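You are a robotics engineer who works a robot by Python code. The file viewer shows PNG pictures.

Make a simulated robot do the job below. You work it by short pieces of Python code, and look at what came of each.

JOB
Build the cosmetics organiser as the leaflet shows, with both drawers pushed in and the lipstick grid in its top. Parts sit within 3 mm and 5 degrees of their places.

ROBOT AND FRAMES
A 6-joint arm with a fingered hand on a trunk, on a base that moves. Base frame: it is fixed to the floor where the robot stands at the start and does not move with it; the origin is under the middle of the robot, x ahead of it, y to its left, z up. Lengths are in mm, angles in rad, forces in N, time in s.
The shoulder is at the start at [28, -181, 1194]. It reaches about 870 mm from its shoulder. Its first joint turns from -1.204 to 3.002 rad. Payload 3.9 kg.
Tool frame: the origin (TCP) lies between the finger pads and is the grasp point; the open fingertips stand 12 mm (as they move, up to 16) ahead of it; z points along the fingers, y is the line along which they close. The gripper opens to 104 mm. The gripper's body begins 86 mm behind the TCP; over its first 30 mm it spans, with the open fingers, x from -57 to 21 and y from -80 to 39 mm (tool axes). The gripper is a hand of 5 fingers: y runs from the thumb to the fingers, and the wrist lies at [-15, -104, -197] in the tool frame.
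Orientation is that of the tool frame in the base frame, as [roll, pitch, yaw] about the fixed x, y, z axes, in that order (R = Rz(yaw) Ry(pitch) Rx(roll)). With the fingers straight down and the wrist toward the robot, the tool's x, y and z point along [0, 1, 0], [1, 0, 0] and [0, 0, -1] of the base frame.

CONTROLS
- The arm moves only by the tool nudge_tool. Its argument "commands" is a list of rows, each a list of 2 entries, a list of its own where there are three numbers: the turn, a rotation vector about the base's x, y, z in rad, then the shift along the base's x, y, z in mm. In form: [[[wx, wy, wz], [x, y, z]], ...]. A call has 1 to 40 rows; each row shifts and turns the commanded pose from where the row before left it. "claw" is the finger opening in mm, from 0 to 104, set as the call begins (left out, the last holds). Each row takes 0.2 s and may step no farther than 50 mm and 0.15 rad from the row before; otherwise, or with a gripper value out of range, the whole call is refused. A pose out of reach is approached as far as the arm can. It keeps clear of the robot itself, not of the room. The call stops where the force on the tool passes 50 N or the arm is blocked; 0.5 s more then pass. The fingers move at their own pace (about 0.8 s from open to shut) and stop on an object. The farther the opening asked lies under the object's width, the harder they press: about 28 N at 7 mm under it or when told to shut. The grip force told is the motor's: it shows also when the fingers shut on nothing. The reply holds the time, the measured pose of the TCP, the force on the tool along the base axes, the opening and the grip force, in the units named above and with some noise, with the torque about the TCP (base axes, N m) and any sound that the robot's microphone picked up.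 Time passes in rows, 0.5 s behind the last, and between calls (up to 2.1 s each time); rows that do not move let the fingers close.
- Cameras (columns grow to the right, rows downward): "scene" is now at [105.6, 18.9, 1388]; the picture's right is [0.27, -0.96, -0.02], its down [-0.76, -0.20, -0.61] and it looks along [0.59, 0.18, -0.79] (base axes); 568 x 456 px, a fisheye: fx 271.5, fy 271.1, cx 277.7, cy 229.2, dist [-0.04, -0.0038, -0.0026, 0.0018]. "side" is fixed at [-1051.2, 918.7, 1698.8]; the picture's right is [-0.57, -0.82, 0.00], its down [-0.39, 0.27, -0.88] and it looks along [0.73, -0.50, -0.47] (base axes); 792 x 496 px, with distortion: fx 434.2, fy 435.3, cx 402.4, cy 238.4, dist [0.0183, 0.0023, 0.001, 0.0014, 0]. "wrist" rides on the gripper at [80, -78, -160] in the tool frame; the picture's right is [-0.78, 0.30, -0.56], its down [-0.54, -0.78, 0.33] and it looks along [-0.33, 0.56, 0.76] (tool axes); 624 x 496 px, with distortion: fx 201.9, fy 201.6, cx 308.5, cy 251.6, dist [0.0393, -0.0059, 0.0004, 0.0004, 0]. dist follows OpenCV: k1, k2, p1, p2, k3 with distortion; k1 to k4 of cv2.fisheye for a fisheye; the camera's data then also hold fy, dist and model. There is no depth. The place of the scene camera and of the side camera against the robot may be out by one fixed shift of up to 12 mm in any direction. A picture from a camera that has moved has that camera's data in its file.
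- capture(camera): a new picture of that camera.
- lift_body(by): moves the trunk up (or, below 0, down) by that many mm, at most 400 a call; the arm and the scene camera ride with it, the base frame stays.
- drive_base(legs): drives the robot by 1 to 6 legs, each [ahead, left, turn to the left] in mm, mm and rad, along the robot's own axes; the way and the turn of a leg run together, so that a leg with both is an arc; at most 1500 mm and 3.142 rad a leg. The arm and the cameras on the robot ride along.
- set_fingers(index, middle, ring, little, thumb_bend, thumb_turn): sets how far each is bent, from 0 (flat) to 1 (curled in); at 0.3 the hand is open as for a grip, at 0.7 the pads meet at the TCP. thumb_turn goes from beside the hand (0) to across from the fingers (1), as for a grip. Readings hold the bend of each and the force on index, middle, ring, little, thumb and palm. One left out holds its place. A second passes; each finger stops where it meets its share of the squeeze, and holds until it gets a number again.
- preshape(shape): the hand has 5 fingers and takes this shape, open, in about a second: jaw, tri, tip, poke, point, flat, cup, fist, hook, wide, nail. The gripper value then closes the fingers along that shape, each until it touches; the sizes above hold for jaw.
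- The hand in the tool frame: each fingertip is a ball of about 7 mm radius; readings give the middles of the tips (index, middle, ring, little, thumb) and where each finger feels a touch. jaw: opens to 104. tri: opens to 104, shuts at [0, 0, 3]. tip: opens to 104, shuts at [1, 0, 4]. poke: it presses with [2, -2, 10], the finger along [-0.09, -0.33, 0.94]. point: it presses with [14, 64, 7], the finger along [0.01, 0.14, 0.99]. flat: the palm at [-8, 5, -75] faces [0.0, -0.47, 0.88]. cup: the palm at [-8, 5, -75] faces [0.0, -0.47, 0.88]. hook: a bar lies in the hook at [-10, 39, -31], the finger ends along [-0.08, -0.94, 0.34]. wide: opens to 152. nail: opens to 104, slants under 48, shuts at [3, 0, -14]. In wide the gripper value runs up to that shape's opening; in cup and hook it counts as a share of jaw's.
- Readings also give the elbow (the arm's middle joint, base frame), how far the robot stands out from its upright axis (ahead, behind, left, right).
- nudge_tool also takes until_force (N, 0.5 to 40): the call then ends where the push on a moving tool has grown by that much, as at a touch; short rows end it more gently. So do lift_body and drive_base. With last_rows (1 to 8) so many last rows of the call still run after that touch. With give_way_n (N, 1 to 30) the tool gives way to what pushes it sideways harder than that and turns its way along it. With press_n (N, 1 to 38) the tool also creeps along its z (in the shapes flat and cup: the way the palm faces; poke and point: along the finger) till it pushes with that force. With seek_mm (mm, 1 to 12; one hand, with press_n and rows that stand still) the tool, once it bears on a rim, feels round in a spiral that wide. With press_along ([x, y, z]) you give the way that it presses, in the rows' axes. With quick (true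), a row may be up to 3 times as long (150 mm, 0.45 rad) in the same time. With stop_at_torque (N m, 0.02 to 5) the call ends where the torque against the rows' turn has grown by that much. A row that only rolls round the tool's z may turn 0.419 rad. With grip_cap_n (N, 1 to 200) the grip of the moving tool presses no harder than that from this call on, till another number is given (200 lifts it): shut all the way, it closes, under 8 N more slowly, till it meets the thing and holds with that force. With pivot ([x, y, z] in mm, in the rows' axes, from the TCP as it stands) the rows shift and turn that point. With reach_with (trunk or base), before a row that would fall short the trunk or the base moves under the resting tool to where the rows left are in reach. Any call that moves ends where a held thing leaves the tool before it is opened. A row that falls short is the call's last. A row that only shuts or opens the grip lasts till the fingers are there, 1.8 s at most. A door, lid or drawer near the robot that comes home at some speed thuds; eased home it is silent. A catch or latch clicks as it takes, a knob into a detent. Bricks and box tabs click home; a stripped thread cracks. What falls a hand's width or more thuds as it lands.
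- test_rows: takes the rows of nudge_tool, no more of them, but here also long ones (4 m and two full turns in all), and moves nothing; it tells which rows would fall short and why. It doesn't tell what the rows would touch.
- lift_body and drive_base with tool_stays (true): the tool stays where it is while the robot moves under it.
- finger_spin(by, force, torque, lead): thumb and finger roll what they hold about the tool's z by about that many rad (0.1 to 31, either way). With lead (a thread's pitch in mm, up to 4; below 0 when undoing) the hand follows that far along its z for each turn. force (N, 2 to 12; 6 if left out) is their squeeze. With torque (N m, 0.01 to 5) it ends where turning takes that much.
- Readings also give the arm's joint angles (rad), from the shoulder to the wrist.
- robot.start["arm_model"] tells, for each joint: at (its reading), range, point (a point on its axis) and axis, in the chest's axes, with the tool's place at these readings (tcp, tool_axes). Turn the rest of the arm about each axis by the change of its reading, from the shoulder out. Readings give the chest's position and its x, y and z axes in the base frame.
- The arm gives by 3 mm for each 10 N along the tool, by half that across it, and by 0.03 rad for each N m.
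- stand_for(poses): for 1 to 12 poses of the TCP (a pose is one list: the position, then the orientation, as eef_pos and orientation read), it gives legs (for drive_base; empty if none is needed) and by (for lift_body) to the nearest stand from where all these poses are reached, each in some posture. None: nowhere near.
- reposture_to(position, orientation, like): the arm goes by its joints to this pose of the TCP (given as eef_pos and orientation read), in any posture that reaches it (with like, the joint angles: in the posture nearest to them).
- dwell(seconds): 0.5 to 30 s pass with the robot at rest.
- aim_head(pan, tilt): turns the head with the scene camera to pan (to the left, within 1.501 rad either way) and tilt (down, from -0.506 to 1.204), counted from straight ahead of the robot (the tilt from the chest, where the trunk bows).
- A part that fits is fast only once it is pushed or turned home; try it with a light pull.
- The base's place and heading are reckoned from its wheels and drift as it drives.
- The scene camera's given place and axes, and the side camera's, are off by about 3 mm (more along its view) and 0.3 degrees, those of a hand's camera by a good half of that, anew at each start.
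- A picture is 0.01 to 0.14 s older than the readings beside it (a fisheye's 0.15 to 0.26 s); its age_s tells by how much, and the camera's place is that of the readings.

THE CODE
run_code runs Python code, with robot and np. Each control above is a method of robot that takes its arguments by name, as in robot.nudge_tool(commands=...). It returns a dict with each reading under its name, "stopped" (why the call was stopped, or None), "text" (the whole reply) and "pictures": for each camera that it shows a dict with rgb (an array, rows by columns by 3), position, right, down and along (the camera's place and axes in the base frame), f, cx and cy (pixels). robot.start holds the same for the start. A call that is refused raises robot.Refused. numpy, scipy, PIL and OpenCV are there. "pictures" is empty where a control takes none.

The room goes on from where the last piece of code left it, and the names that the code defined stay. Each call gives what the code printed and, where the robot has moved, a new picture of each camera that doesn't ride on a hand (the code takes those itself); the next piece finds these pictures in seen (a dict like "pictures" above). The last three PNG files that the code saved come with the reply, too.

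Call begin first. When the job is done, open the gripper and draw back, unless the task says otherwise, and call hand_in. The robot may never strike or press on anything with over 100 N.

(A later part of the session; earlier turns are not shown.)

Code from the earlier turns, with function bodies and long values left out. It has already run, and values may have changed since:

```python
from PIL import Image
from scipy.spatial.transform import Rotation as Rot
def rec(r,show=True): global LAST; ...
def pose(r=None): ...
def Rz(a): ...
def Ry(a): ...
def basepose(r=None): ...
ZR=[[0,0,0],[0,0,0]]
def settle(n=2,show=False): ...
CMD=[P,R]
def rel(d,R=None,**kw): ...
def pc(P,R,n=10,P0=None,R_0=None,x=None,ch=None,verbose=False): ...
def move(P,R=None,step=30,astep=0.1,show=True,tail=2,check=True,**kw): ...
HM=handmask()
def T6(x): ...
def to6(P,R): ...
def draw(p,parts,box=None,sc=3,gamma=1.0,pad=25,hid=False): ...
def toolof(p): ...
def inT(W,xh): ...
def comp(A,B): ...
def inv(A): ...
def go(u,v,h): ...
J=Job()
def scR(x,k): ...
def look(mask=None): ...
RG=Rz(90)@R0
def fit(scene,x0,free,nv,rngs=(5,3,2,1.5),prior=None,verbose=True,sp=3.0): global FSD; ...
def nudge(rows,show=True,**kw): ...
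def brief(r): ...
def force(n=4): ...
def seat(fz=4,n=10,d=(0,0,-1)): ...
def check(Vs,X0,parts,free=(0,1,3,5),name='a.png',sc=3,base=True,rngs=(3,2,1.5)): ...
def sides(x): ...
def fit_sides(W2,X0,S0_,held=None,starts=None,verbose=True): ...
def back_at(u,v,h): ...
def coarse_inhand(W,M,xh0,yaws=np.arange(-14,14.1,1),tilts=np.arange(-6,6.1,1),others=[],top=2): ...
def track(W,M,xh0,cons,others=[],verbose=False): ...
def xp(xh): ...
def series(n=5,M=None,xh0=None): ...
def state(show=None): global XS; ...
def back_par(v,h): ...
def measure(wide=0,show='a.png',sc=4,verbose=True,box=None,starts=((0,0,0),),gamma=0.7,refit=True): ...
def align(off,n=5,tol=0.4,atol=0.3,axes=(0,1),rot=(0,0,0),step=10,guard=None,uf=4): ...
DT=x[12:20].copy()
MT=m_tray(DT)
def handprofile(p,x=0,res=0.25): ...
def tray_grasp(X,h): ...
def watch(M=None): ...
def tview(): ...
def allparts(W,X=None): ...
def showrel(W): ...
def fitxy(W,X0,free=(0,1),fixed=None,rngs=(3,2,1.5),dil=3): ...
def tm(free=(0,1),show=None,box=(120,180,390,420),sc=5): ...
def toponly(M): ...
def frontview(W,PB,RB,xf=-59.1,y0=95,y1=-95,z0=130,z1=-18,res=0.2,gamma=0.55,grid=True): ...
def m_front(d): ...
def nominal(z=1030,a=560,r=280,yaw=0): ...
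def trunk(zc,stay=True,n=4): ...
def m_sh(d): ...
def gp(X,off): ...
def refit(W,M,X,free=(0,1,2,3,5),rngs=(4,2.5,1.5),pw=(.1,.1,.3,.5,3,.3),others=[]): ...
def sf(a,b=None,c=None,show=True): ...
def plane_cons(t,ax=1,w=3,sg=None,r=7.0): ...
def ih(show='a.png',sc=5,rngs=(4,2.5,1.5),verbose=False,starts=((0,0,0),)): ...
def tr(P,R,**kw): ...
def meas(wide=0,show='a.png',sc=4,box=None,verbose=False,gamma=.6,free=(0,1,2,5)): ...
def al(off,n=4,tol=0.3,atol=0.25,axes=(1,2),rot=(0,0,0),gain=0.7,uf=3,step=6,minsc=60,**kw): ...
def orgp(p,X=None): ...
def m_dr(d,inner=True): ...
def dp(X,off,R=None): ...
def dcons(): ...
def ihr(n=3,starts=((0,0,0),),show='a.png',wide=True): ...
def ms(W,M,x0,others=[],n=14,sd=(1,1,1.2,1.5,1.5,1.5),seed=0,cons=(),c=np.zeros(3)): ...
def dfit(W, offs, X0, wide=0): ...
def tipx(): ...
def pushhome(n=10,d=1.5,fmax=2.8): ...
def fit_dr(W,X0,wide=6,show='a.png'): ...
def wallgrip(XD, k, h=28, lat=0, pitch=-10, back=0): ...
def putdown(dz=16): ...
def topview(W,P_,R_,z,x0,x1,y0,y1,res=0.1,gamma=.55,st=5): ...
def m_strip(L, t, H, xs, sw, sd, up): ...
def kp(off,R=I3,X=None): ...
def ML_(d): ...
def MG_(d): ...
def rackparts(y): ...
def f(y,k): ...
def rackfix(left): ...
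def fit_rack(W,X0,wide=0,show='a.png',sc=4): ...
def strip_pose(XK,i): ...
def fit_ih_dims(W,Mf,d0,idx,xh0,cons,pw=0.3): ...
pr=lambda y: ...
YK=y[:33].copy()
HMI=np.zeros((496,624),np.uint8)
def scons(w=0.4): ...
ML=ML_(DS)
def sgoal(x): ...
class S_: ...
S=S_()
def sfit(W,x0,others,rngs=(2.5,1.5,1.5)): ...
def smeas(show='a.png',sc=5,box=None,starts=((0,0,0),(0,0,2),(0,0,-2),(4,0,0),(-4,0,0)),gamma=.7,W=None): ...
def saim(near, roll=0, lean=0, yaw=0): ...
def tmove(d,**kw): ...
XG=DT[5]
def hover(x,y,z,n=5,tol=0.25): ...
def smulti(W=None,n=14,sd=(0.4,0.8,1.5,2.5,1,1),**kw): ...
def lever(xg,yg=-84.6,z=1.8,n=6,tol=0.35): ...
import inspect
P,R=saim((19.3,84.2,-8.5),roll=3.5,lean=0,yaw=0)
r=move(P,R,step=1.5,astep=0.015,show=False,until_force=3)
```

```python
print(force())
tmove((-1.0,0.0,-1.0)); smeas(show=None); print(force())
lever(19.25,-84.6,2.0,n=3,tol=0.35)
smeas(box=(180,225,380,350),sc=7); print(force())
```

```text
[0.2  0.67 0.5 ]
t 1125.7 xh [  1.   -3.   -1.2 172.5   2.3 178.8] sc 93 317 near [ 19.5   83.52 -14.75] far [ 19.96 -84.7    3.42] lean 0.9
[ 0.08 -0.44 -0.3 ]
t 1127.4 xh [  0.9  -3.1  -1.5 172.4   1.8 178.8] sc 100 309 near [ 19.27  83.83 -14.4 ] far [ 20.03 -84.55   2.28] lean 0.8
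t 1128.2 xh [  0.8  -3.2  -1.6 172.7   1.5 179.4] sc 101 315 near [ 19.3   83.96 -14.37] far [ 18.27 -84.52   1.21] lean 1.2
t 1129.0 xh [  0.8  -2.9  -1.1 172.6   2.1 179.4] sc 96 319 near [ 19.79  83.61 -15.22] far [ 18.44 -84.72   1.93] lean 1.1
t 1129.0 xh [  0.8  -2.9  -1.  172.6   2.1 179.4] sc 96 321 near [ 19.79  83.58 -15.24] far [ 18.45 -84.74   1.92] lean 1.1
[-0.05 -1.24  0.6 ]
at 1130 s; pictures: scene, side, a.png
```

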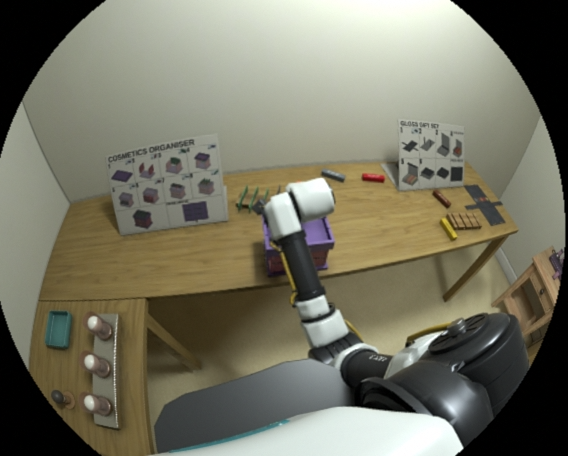

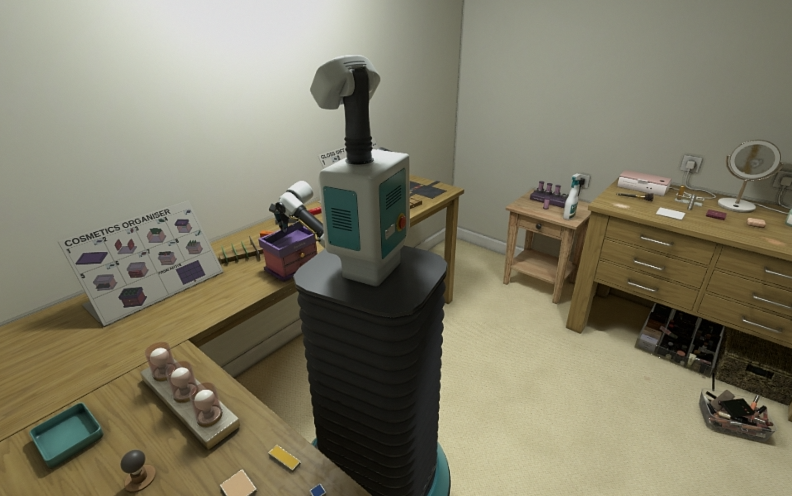

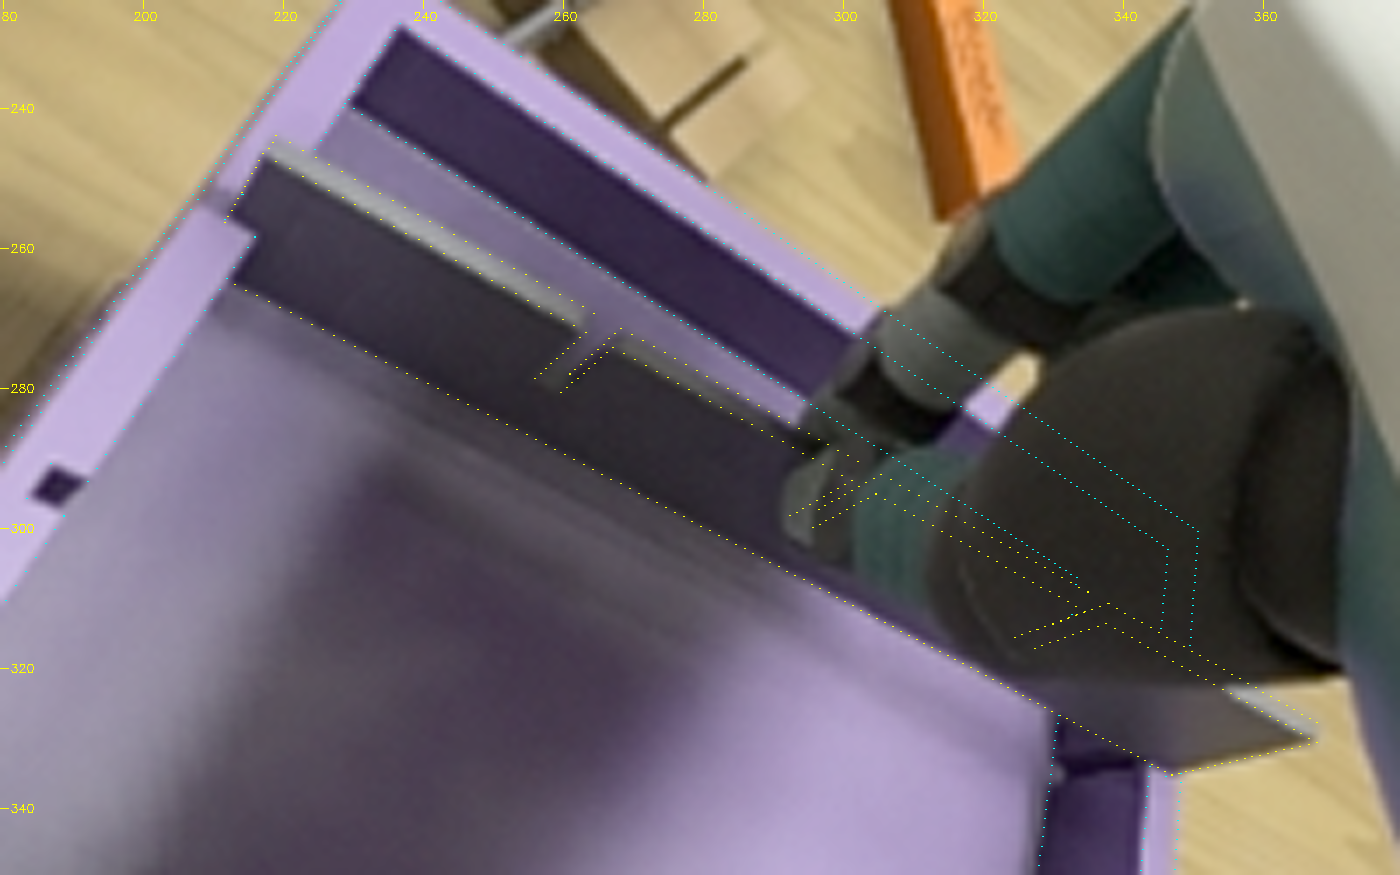

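```python
tmove((0.35,0.0,-0.9)); smeas(show=None); print(force())
e=19.25-S.B[0]
tmove((np.clip(e*0.4,-.4,.4),0.0,-1.0)); smeas(box=(300,300,390,360),sc=14); print(force())
```

```text
t 1130.7 xh [  0.8  -3.2  -1.6 172.5   1.4 179.3] sc 102 313 near [ 19.26  84.02 -14.38] far [ 18.6  -84.49   0.82] lean 1.0
[ 0.03 -0.95 -0.2 ]
t 1132.4 xh [  0.7  -3.   -1.7 172.2   1.3 179.3] sc 101 311 near [ 19.22  83.96 -14.98] far [ 18.69 -84.58  -0.06] lean 0.8
[ 1.02 -1.14  0.9 ]
at 1133 s; pictures: scene, side, a.png
```

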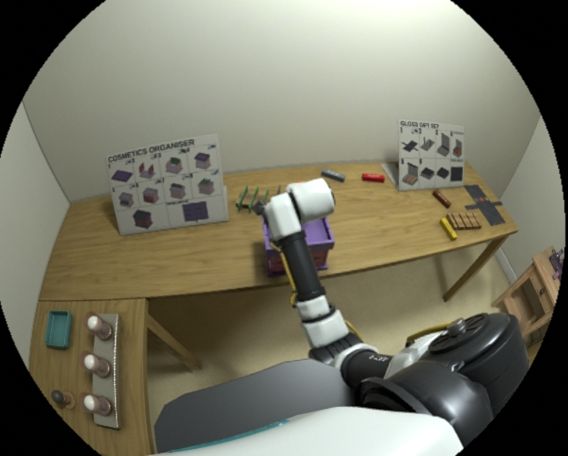

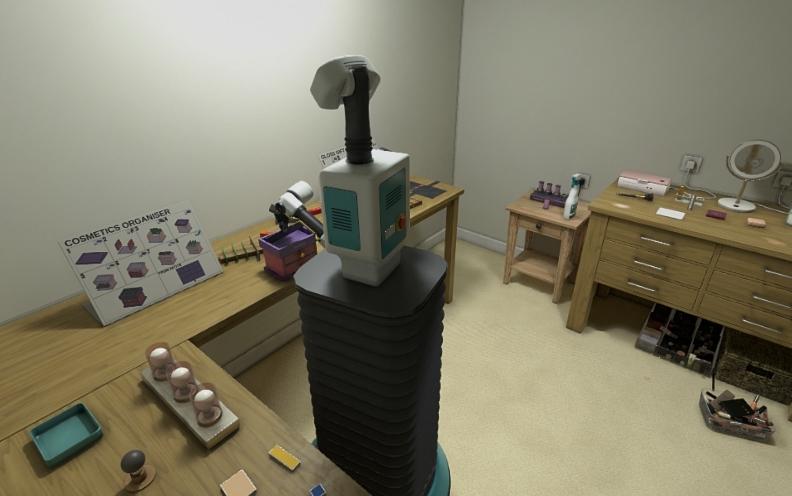

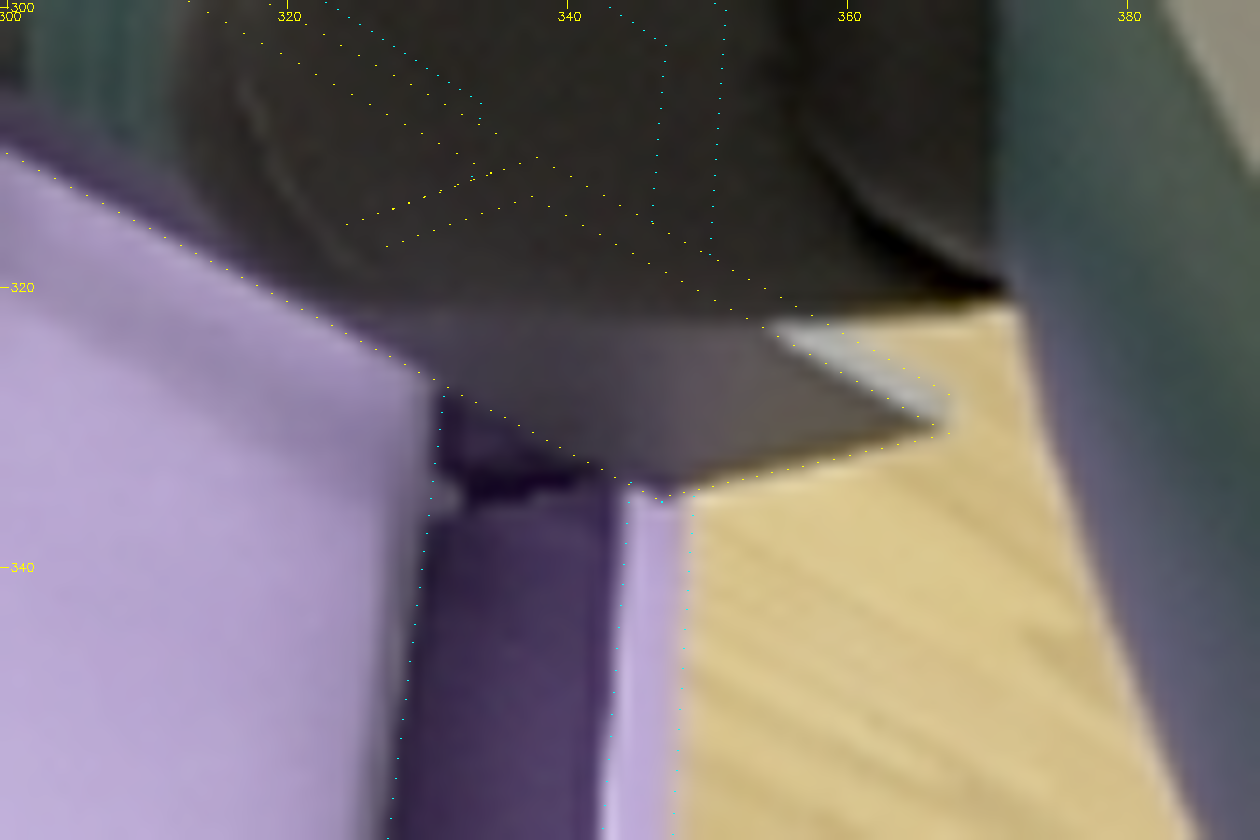

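```python
tmove((0.35,0.0,-0.3)); smeas(show=None); print(force())
tmove((0.0,0.0,-1.0)); smeas(box=(300,300,390,360),sc=14); print(force())
```

```text
t 1134.3 xh [  0.8  -3.2  -1.7 172.1   1.2 178.8] sc 98 313 near [ 18.92  83.89 -15.67] far [ 19.92 -84.65  -0.75] lean 0.5
[ 0.   -1.04  0.3 ]
t 1135.9 xh [  0.8  -3.1  -1.7 171.8   1.  178.7] sc 98 313 near [ 19.02  83.9  -15.99] far [ 20.42 -84.68  -1.63] lean 0.2
[ 0.34 -1.67  0.1 ]
at 1137 s; pictures: scene, side, a.png
```

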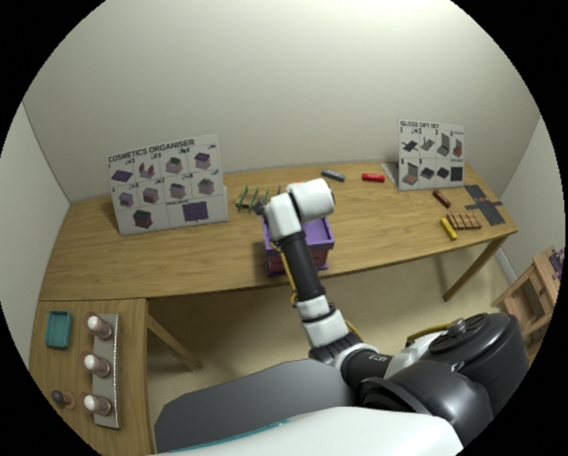

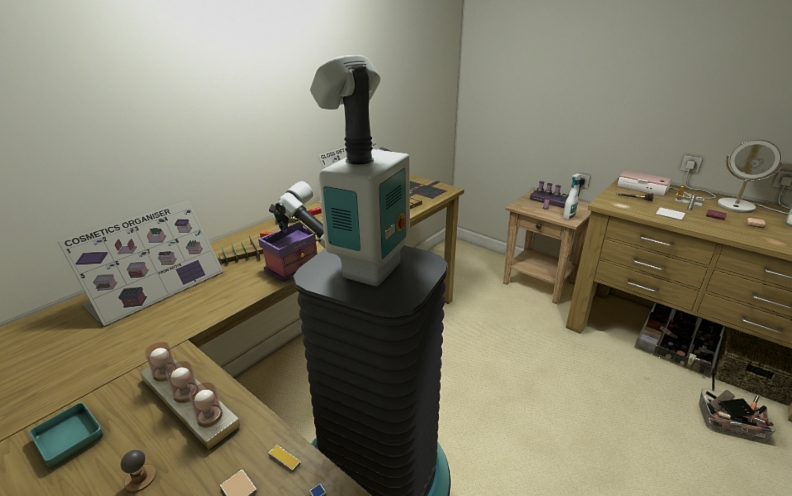

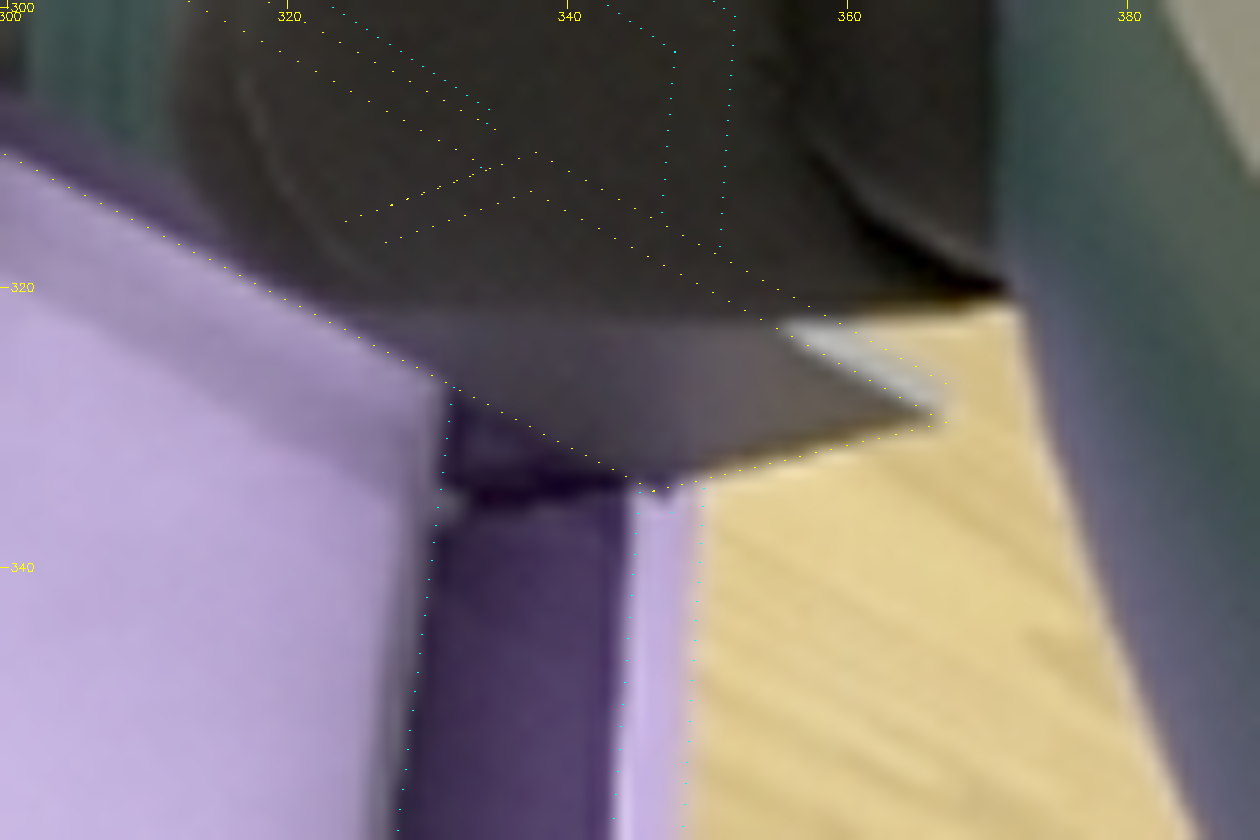

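```python
tmove((-0.2,0.0,-2.0)); smeas(box=(300,300,390,360),sc=14); print(force())
```

```text
t 1137.8 xh [  0.3  -3.1  -1.6 171.5  -0.1 178.9] sc 98 314 near [ 19.06  84.15 -16.24] far [ 20.41 -84.69  -5.19] lean -0.0
[ 0.46 -2.33  0.7 ]
at 1139 s; pictures: scene, side, a.png
```

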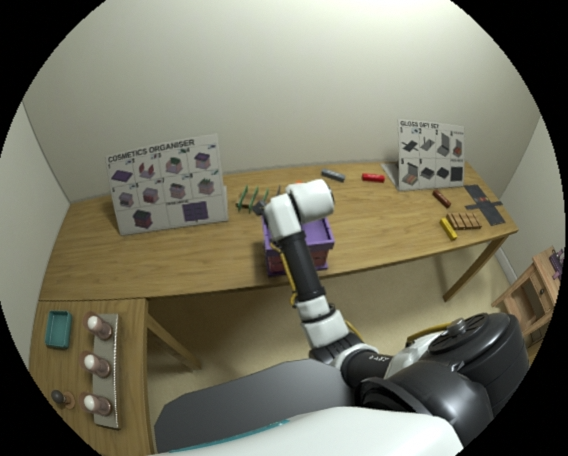

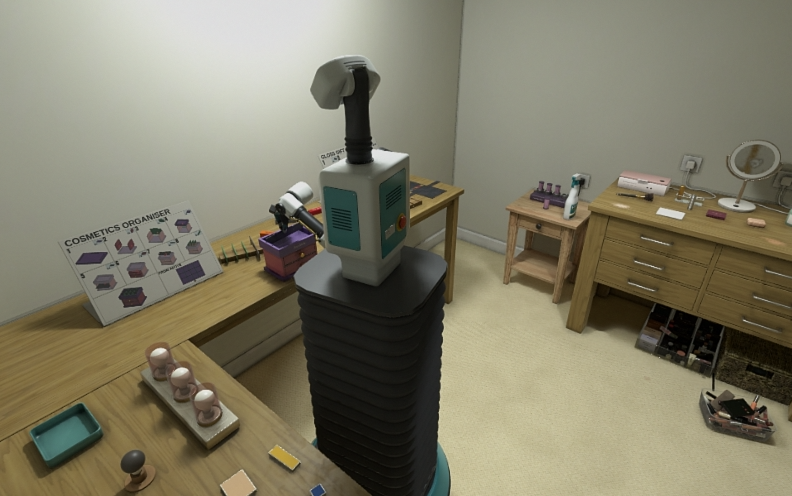

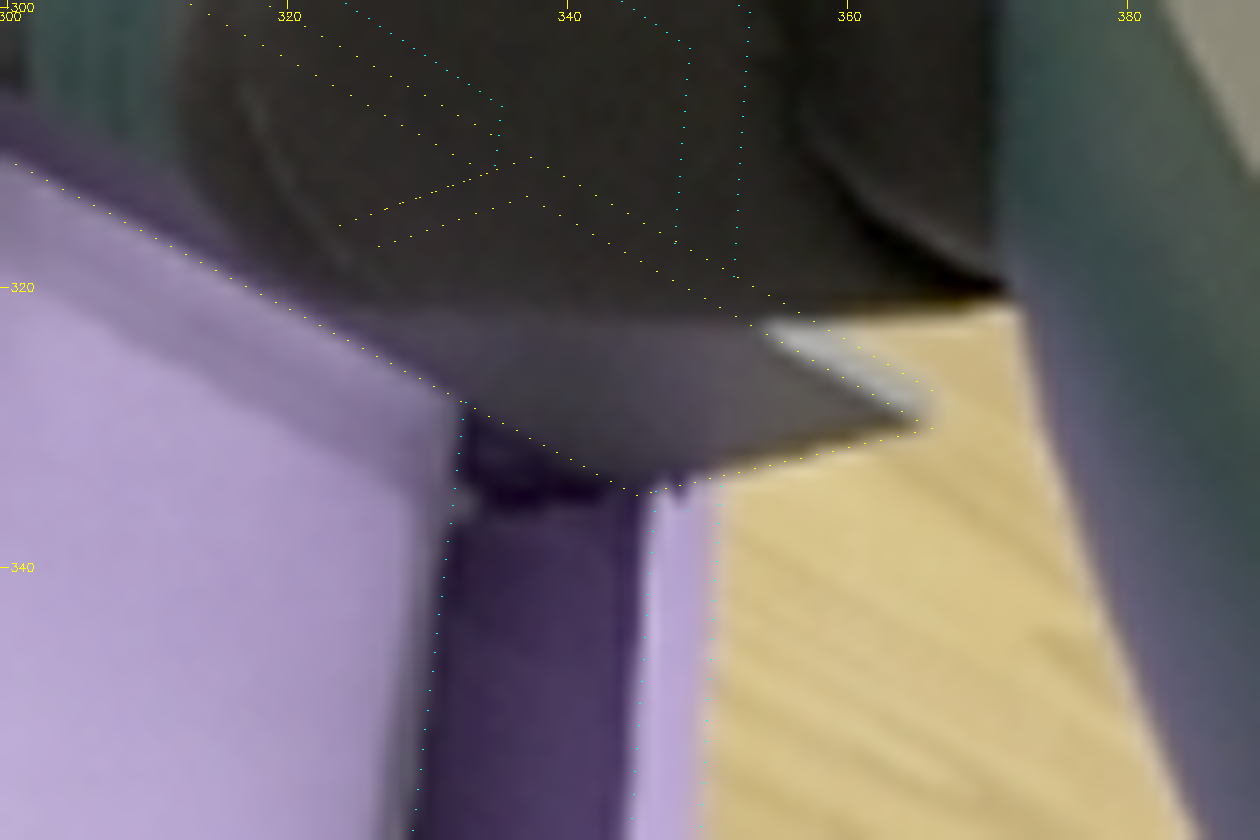

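```python
tmove((-0.1,-0.4,-5.0),step=1.5); smeas(show=None); print(force())
tmove((0,0,-5.0),step=1.5); smeas(box=(180,225,380,350),sc=7); print(force())
```

```text
t 1140.1 xh [  0.3  -3.1  -1.8 171.5  -0.6 179.2] sc 88 318 near [ 18.98  84.25 -19.54] far [ 19.52 -84.7  -10.35] lean 0.0
[ 0.12 -1.7   0.4 ]
t 1142.4 xh [ -0.1  -2.6  -1.2 171.4  -1.9 179.5] sc 64 321 near [ 19.52  84.28 -24.16] far [ 19.87 -84.83 -18.44] lean -0.1
[ 0.09 -3.57  0.9 ]
at 1143 s; pictures: scene, side, a.png
```

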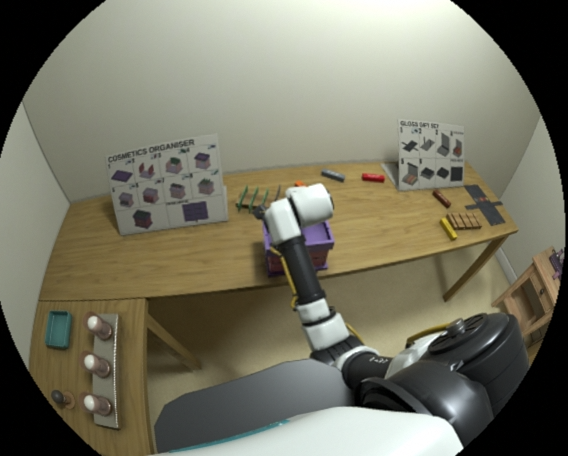

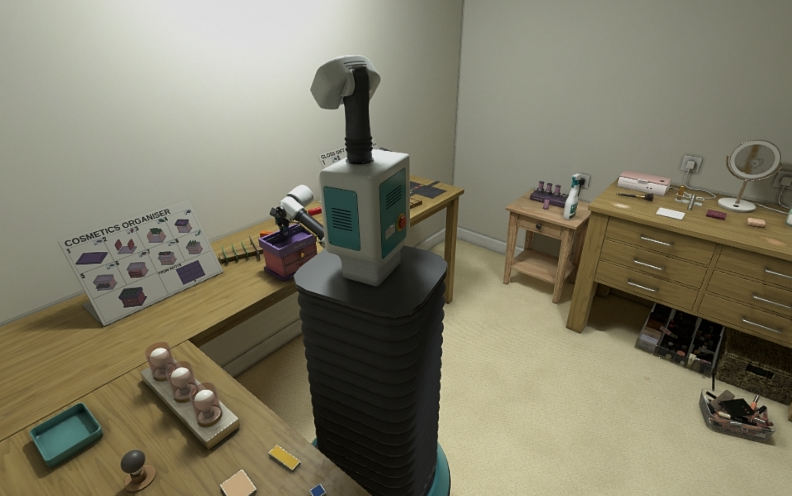

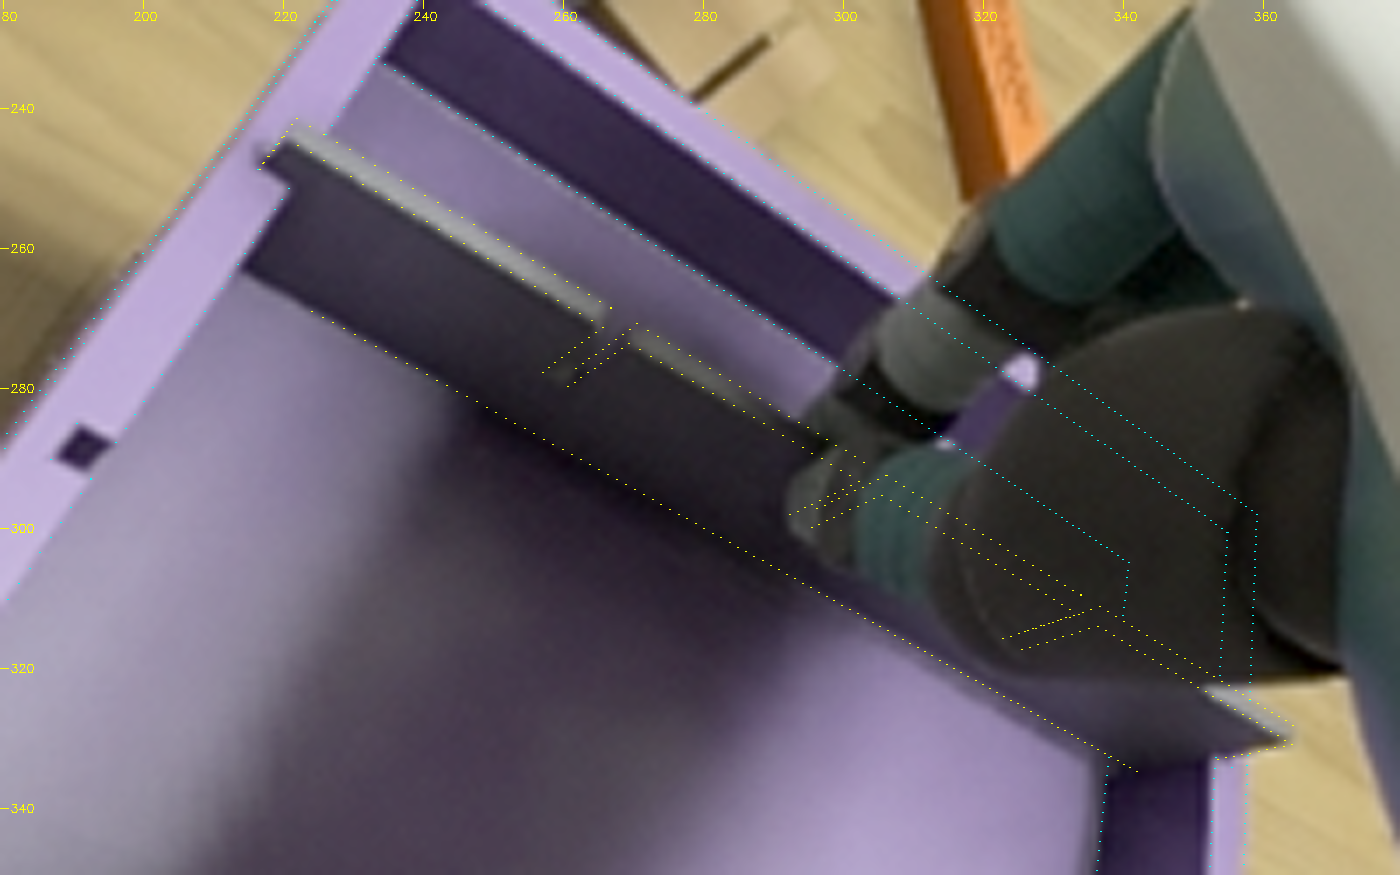

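```python
tmove((0,-0.8,-3.0),step=1.0); print(force()); smeas(show=None)
r=nudge([ZR]*5,False,claw=16); print(force())
r=rel((0,0,45),step=8,show=False); 
W=look(HMI); 
J.X=fit(lambda x,k:(W,[(*m,*comp(T6(x),o)) for m,o in J.fixed]),J.X,range(6),1,rngs=(3,2,1.5),prior=lambda y:np.r_[0*y[:3],y[3:5]*8,0],sp=2,verbose=False); print(J.X)
ps=[(*ML,*comp(T6(J.X),sgoal(DT[5]))),(*MT,*T6(J.X))]
Image.fromarray(draw(W,ps,sc=6,gamma=.7,pad=12)).save('a.png')
```

```text
[ 0.6  -2.57  0.8 ]
t 1145.6 xh [  0.1  -2.6  -1.2 171.3  -3.2 180. ] sc 62 319 near [ 19.58  85.07 -24.28] far [ 19.38 -84.12 -23.08] lean -0.1
[0.12 0.07 0.3 ]
[523.86 347.72 920.94   0.06   0.03   3.13]
at 1150 s; pictures: scene, side, a.png
```

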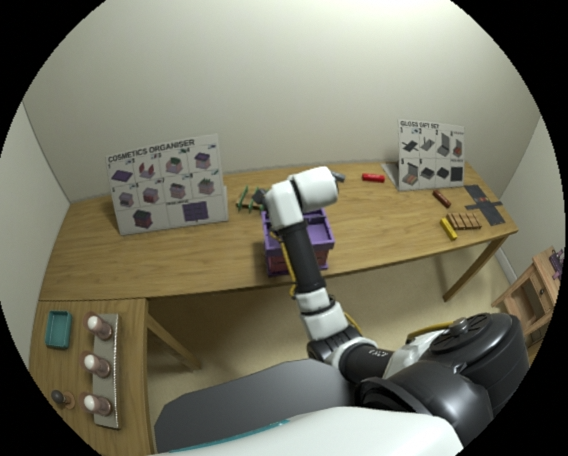

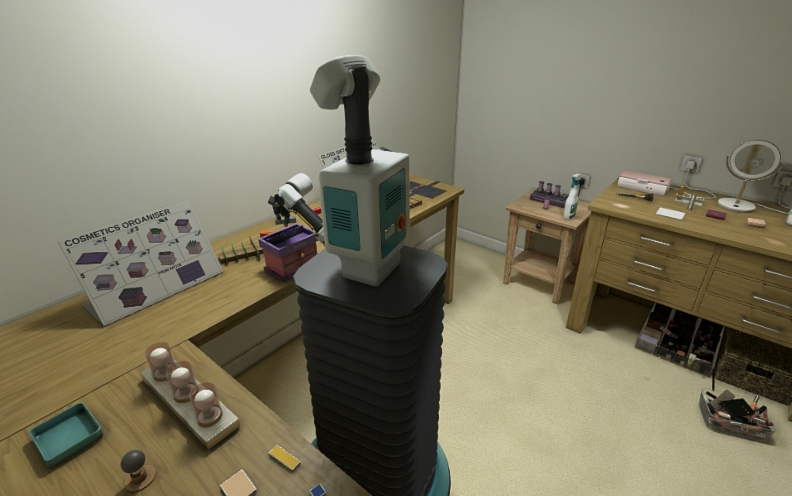

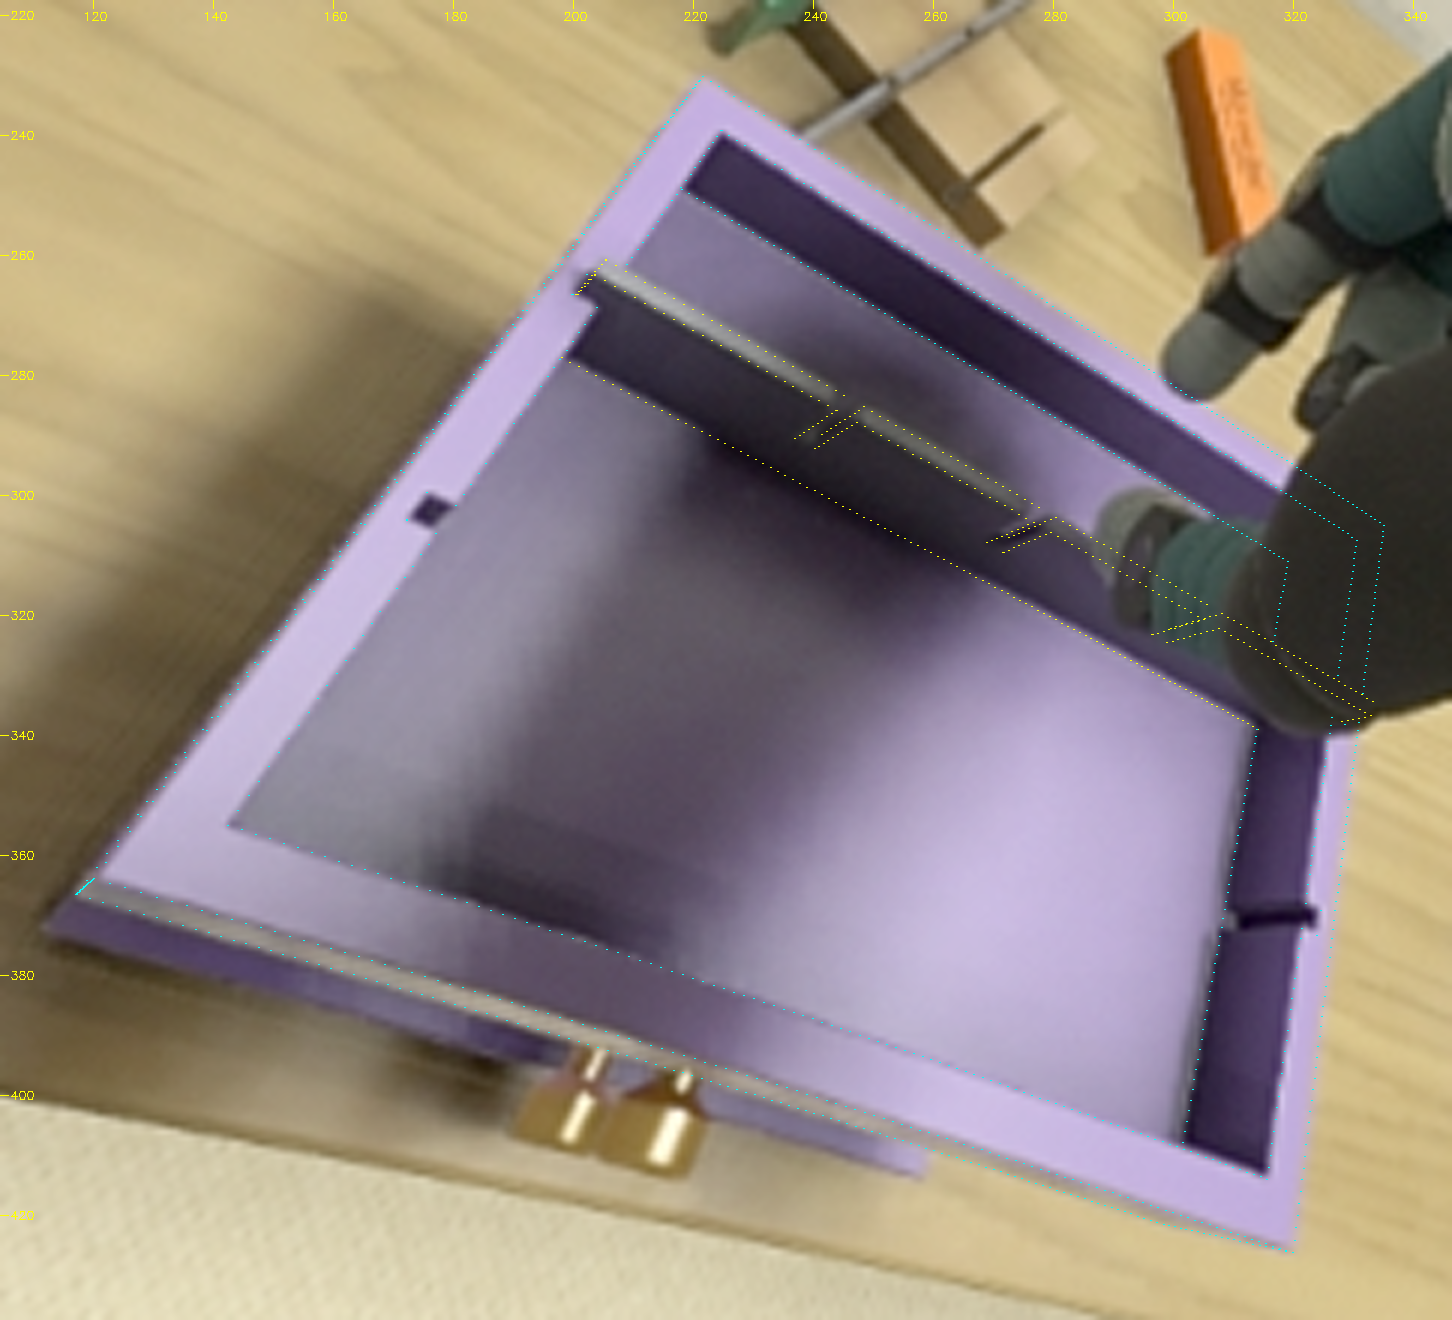

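```python
XT_last=J.X.copy()
rel((0,0,30),step=10,show=False)
move(*nominal(1010),show=False); go(105,375,38); print(basepose())
XK=YK[:6].copy(); XP=strip_pose(XK,1); print(XP)
P,R=gp(XP,(0,0,190)); print(pc(P,R)); move(P,R,show=False)
P,R=gp(XP,(0,0,70)); move(P,R,show=False,until_force=6,step=15)
settle(2); W=look(HM|HMI); XK=fit_rack(W,XK,wide=20)
```

```text
t 1155.6 P [ 721.2  502.9 1009.2] rpy [ 0.1  0.  38.1] F [ 0.5 -0.6 -0.5] M [-0.01 -0.03  0.04] gap 15.9 gf 0.0 stop 
base [106.2 378.   38.7]
(np.float64(106.14841386329456), np.float64(378.0136429208697), np.float64(38.674651171330574))
[740.1  386.22 818.05  -0.08   0.05 -16.35]
{'err': 0.01, 'mar': 0.36, 'sv': 82.34, 'ez': 1027.14, 'x': array([ 0.42,  0.79,  1.73,  1.13, -1.5 , -0.42]), 'elbow': array([ 471.,  136., 1089.])}
rack [750.57 428.11 781.18   0.     0.   -16.04] score 344
at 1164 s; pictures: scene, side, a.png
```

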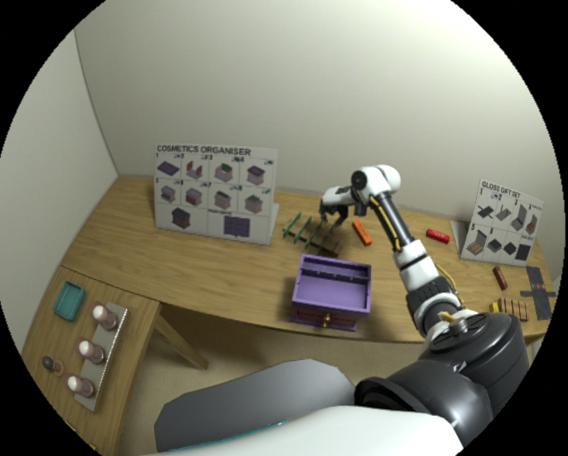

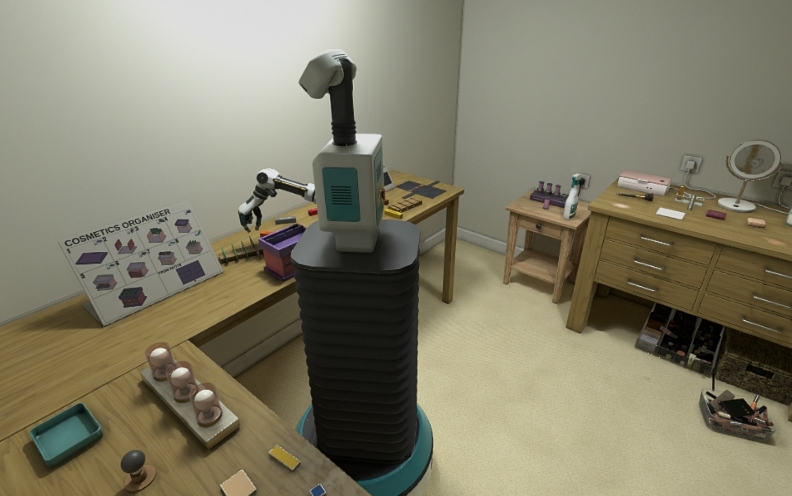

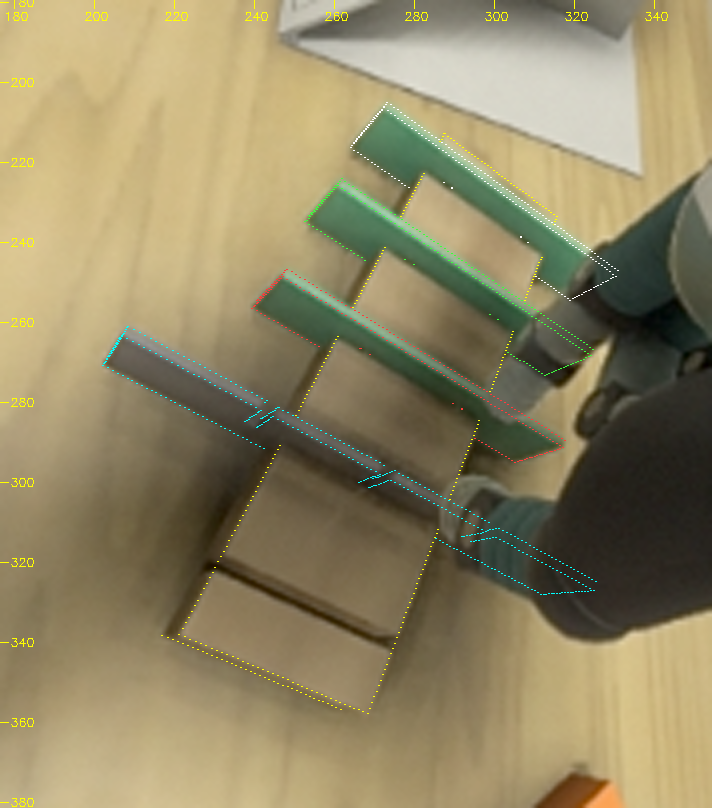

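```python
XP=strip_pose(XK,1)
move(*gp(XP,(0,0,16)),show=False,until_force=4,step=10,claw=18); settle(2)
W=look(HM|HMI); XK=fit_rack(W,XK,sc=5); XP=strip_pose(XK,1); print(XP, to6(*comp(inv(toolof(W)),T6(XP)))); print(np.array(LAST['fingertips']).round(1))
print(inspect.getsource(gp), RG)
```

```text
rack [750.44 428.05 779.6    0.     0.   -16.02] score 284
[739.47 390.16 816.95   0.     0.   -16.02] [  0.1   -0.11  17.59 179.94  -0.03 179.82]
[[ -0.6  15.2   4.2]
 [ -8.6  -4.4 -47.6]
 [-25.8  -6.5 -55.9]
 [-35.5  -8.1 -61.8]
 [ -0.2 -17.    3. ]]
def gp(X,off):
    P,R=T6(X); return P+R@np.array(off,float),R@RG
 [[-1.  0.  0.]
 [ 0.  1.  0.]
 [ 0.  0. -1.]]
at 1167 s; pictures: scene, side, a.png
```

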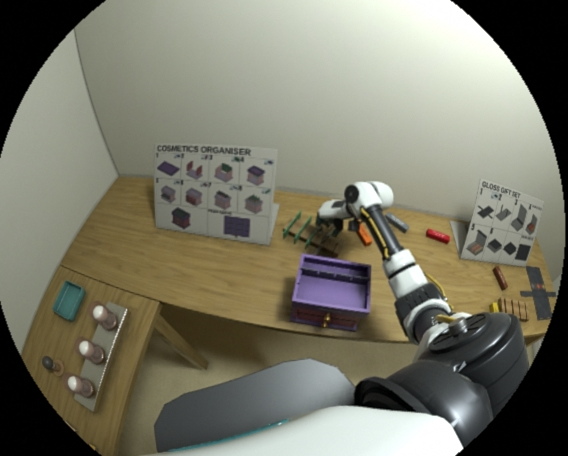

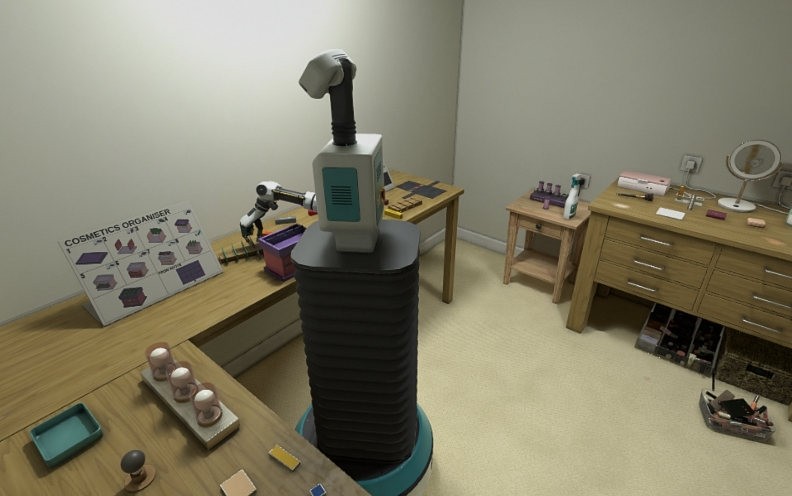

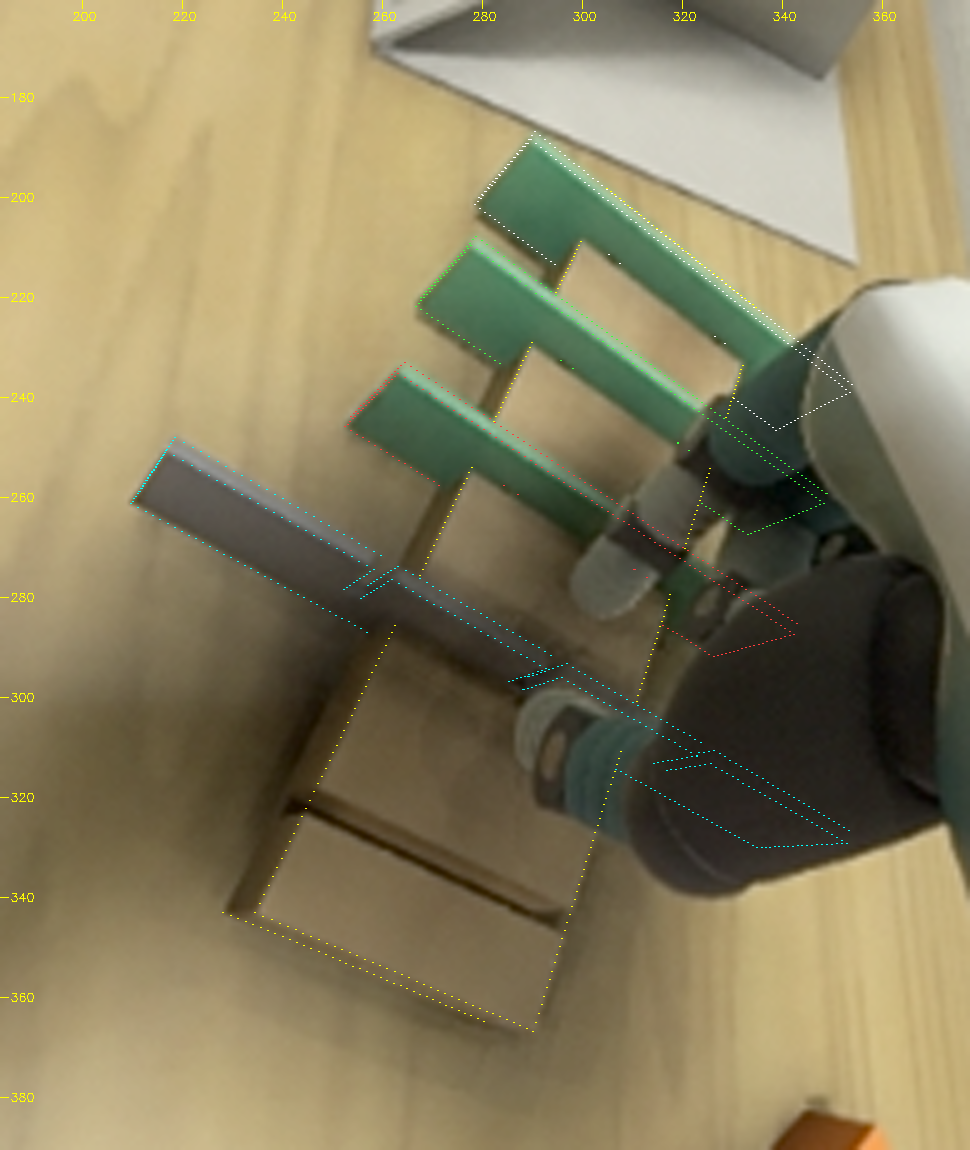

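```python
r=move(*gp(XP,(0,0.8,-3.5)),show=False,until_force=3,step=4); print(r['stopped'],pose()[0],force())
W=look(HM|HMI); XK=fit_rack(W,XK,show=None); XP=strip_pose(XK,1); xh=to6(*comp(inv(toolof(W)),T6(XP))); print(xh)
r=nudge([ZR]*8,claw=0,grip_cap_n=6); print(force(), np.array(LAST['fingertips']).round(1)[[0,4]])
r=rel((0,0,10),step=2,show=False,until_force=3); print(r['stopped'],force())
r=rel((0,0,30),step=5,show=False,until_force=3); print(r['stopped'],force())
W=look(HMI); Image.fromarray(draw(W,[(*ML,*inT(W,xh))],box=(180,200,380,380),sc=6,gamma=.7)).save('a.png')
```

```text
None [738.91 390.3  814.5 ] [-0.6  -0.97  0.7 ]
rack [750.56 428.47 778.94   0.     0.   -15.98] score 255
[ -0.03  -0.36  -2.84 179.92  -0.04 179.85]
t 1172.2 P [738.9 390.3 814.3] rpy [-0.2  0.  73.8] F [0.5 0.8 0.1] M [ 0.02 -0.05  0.01] gap 0.0 gf 6.3 stop 
[1.21 0.58 0.3 ] [[ 3.1  2.8  4.9]
 [ 1.3 -6.6  1.9]]
None [ 0.29 -0.08 -1.  ]
None [ 0.04  1.55 -0.2 ]
at 1178 s; pictures: scene, side, a.png
```

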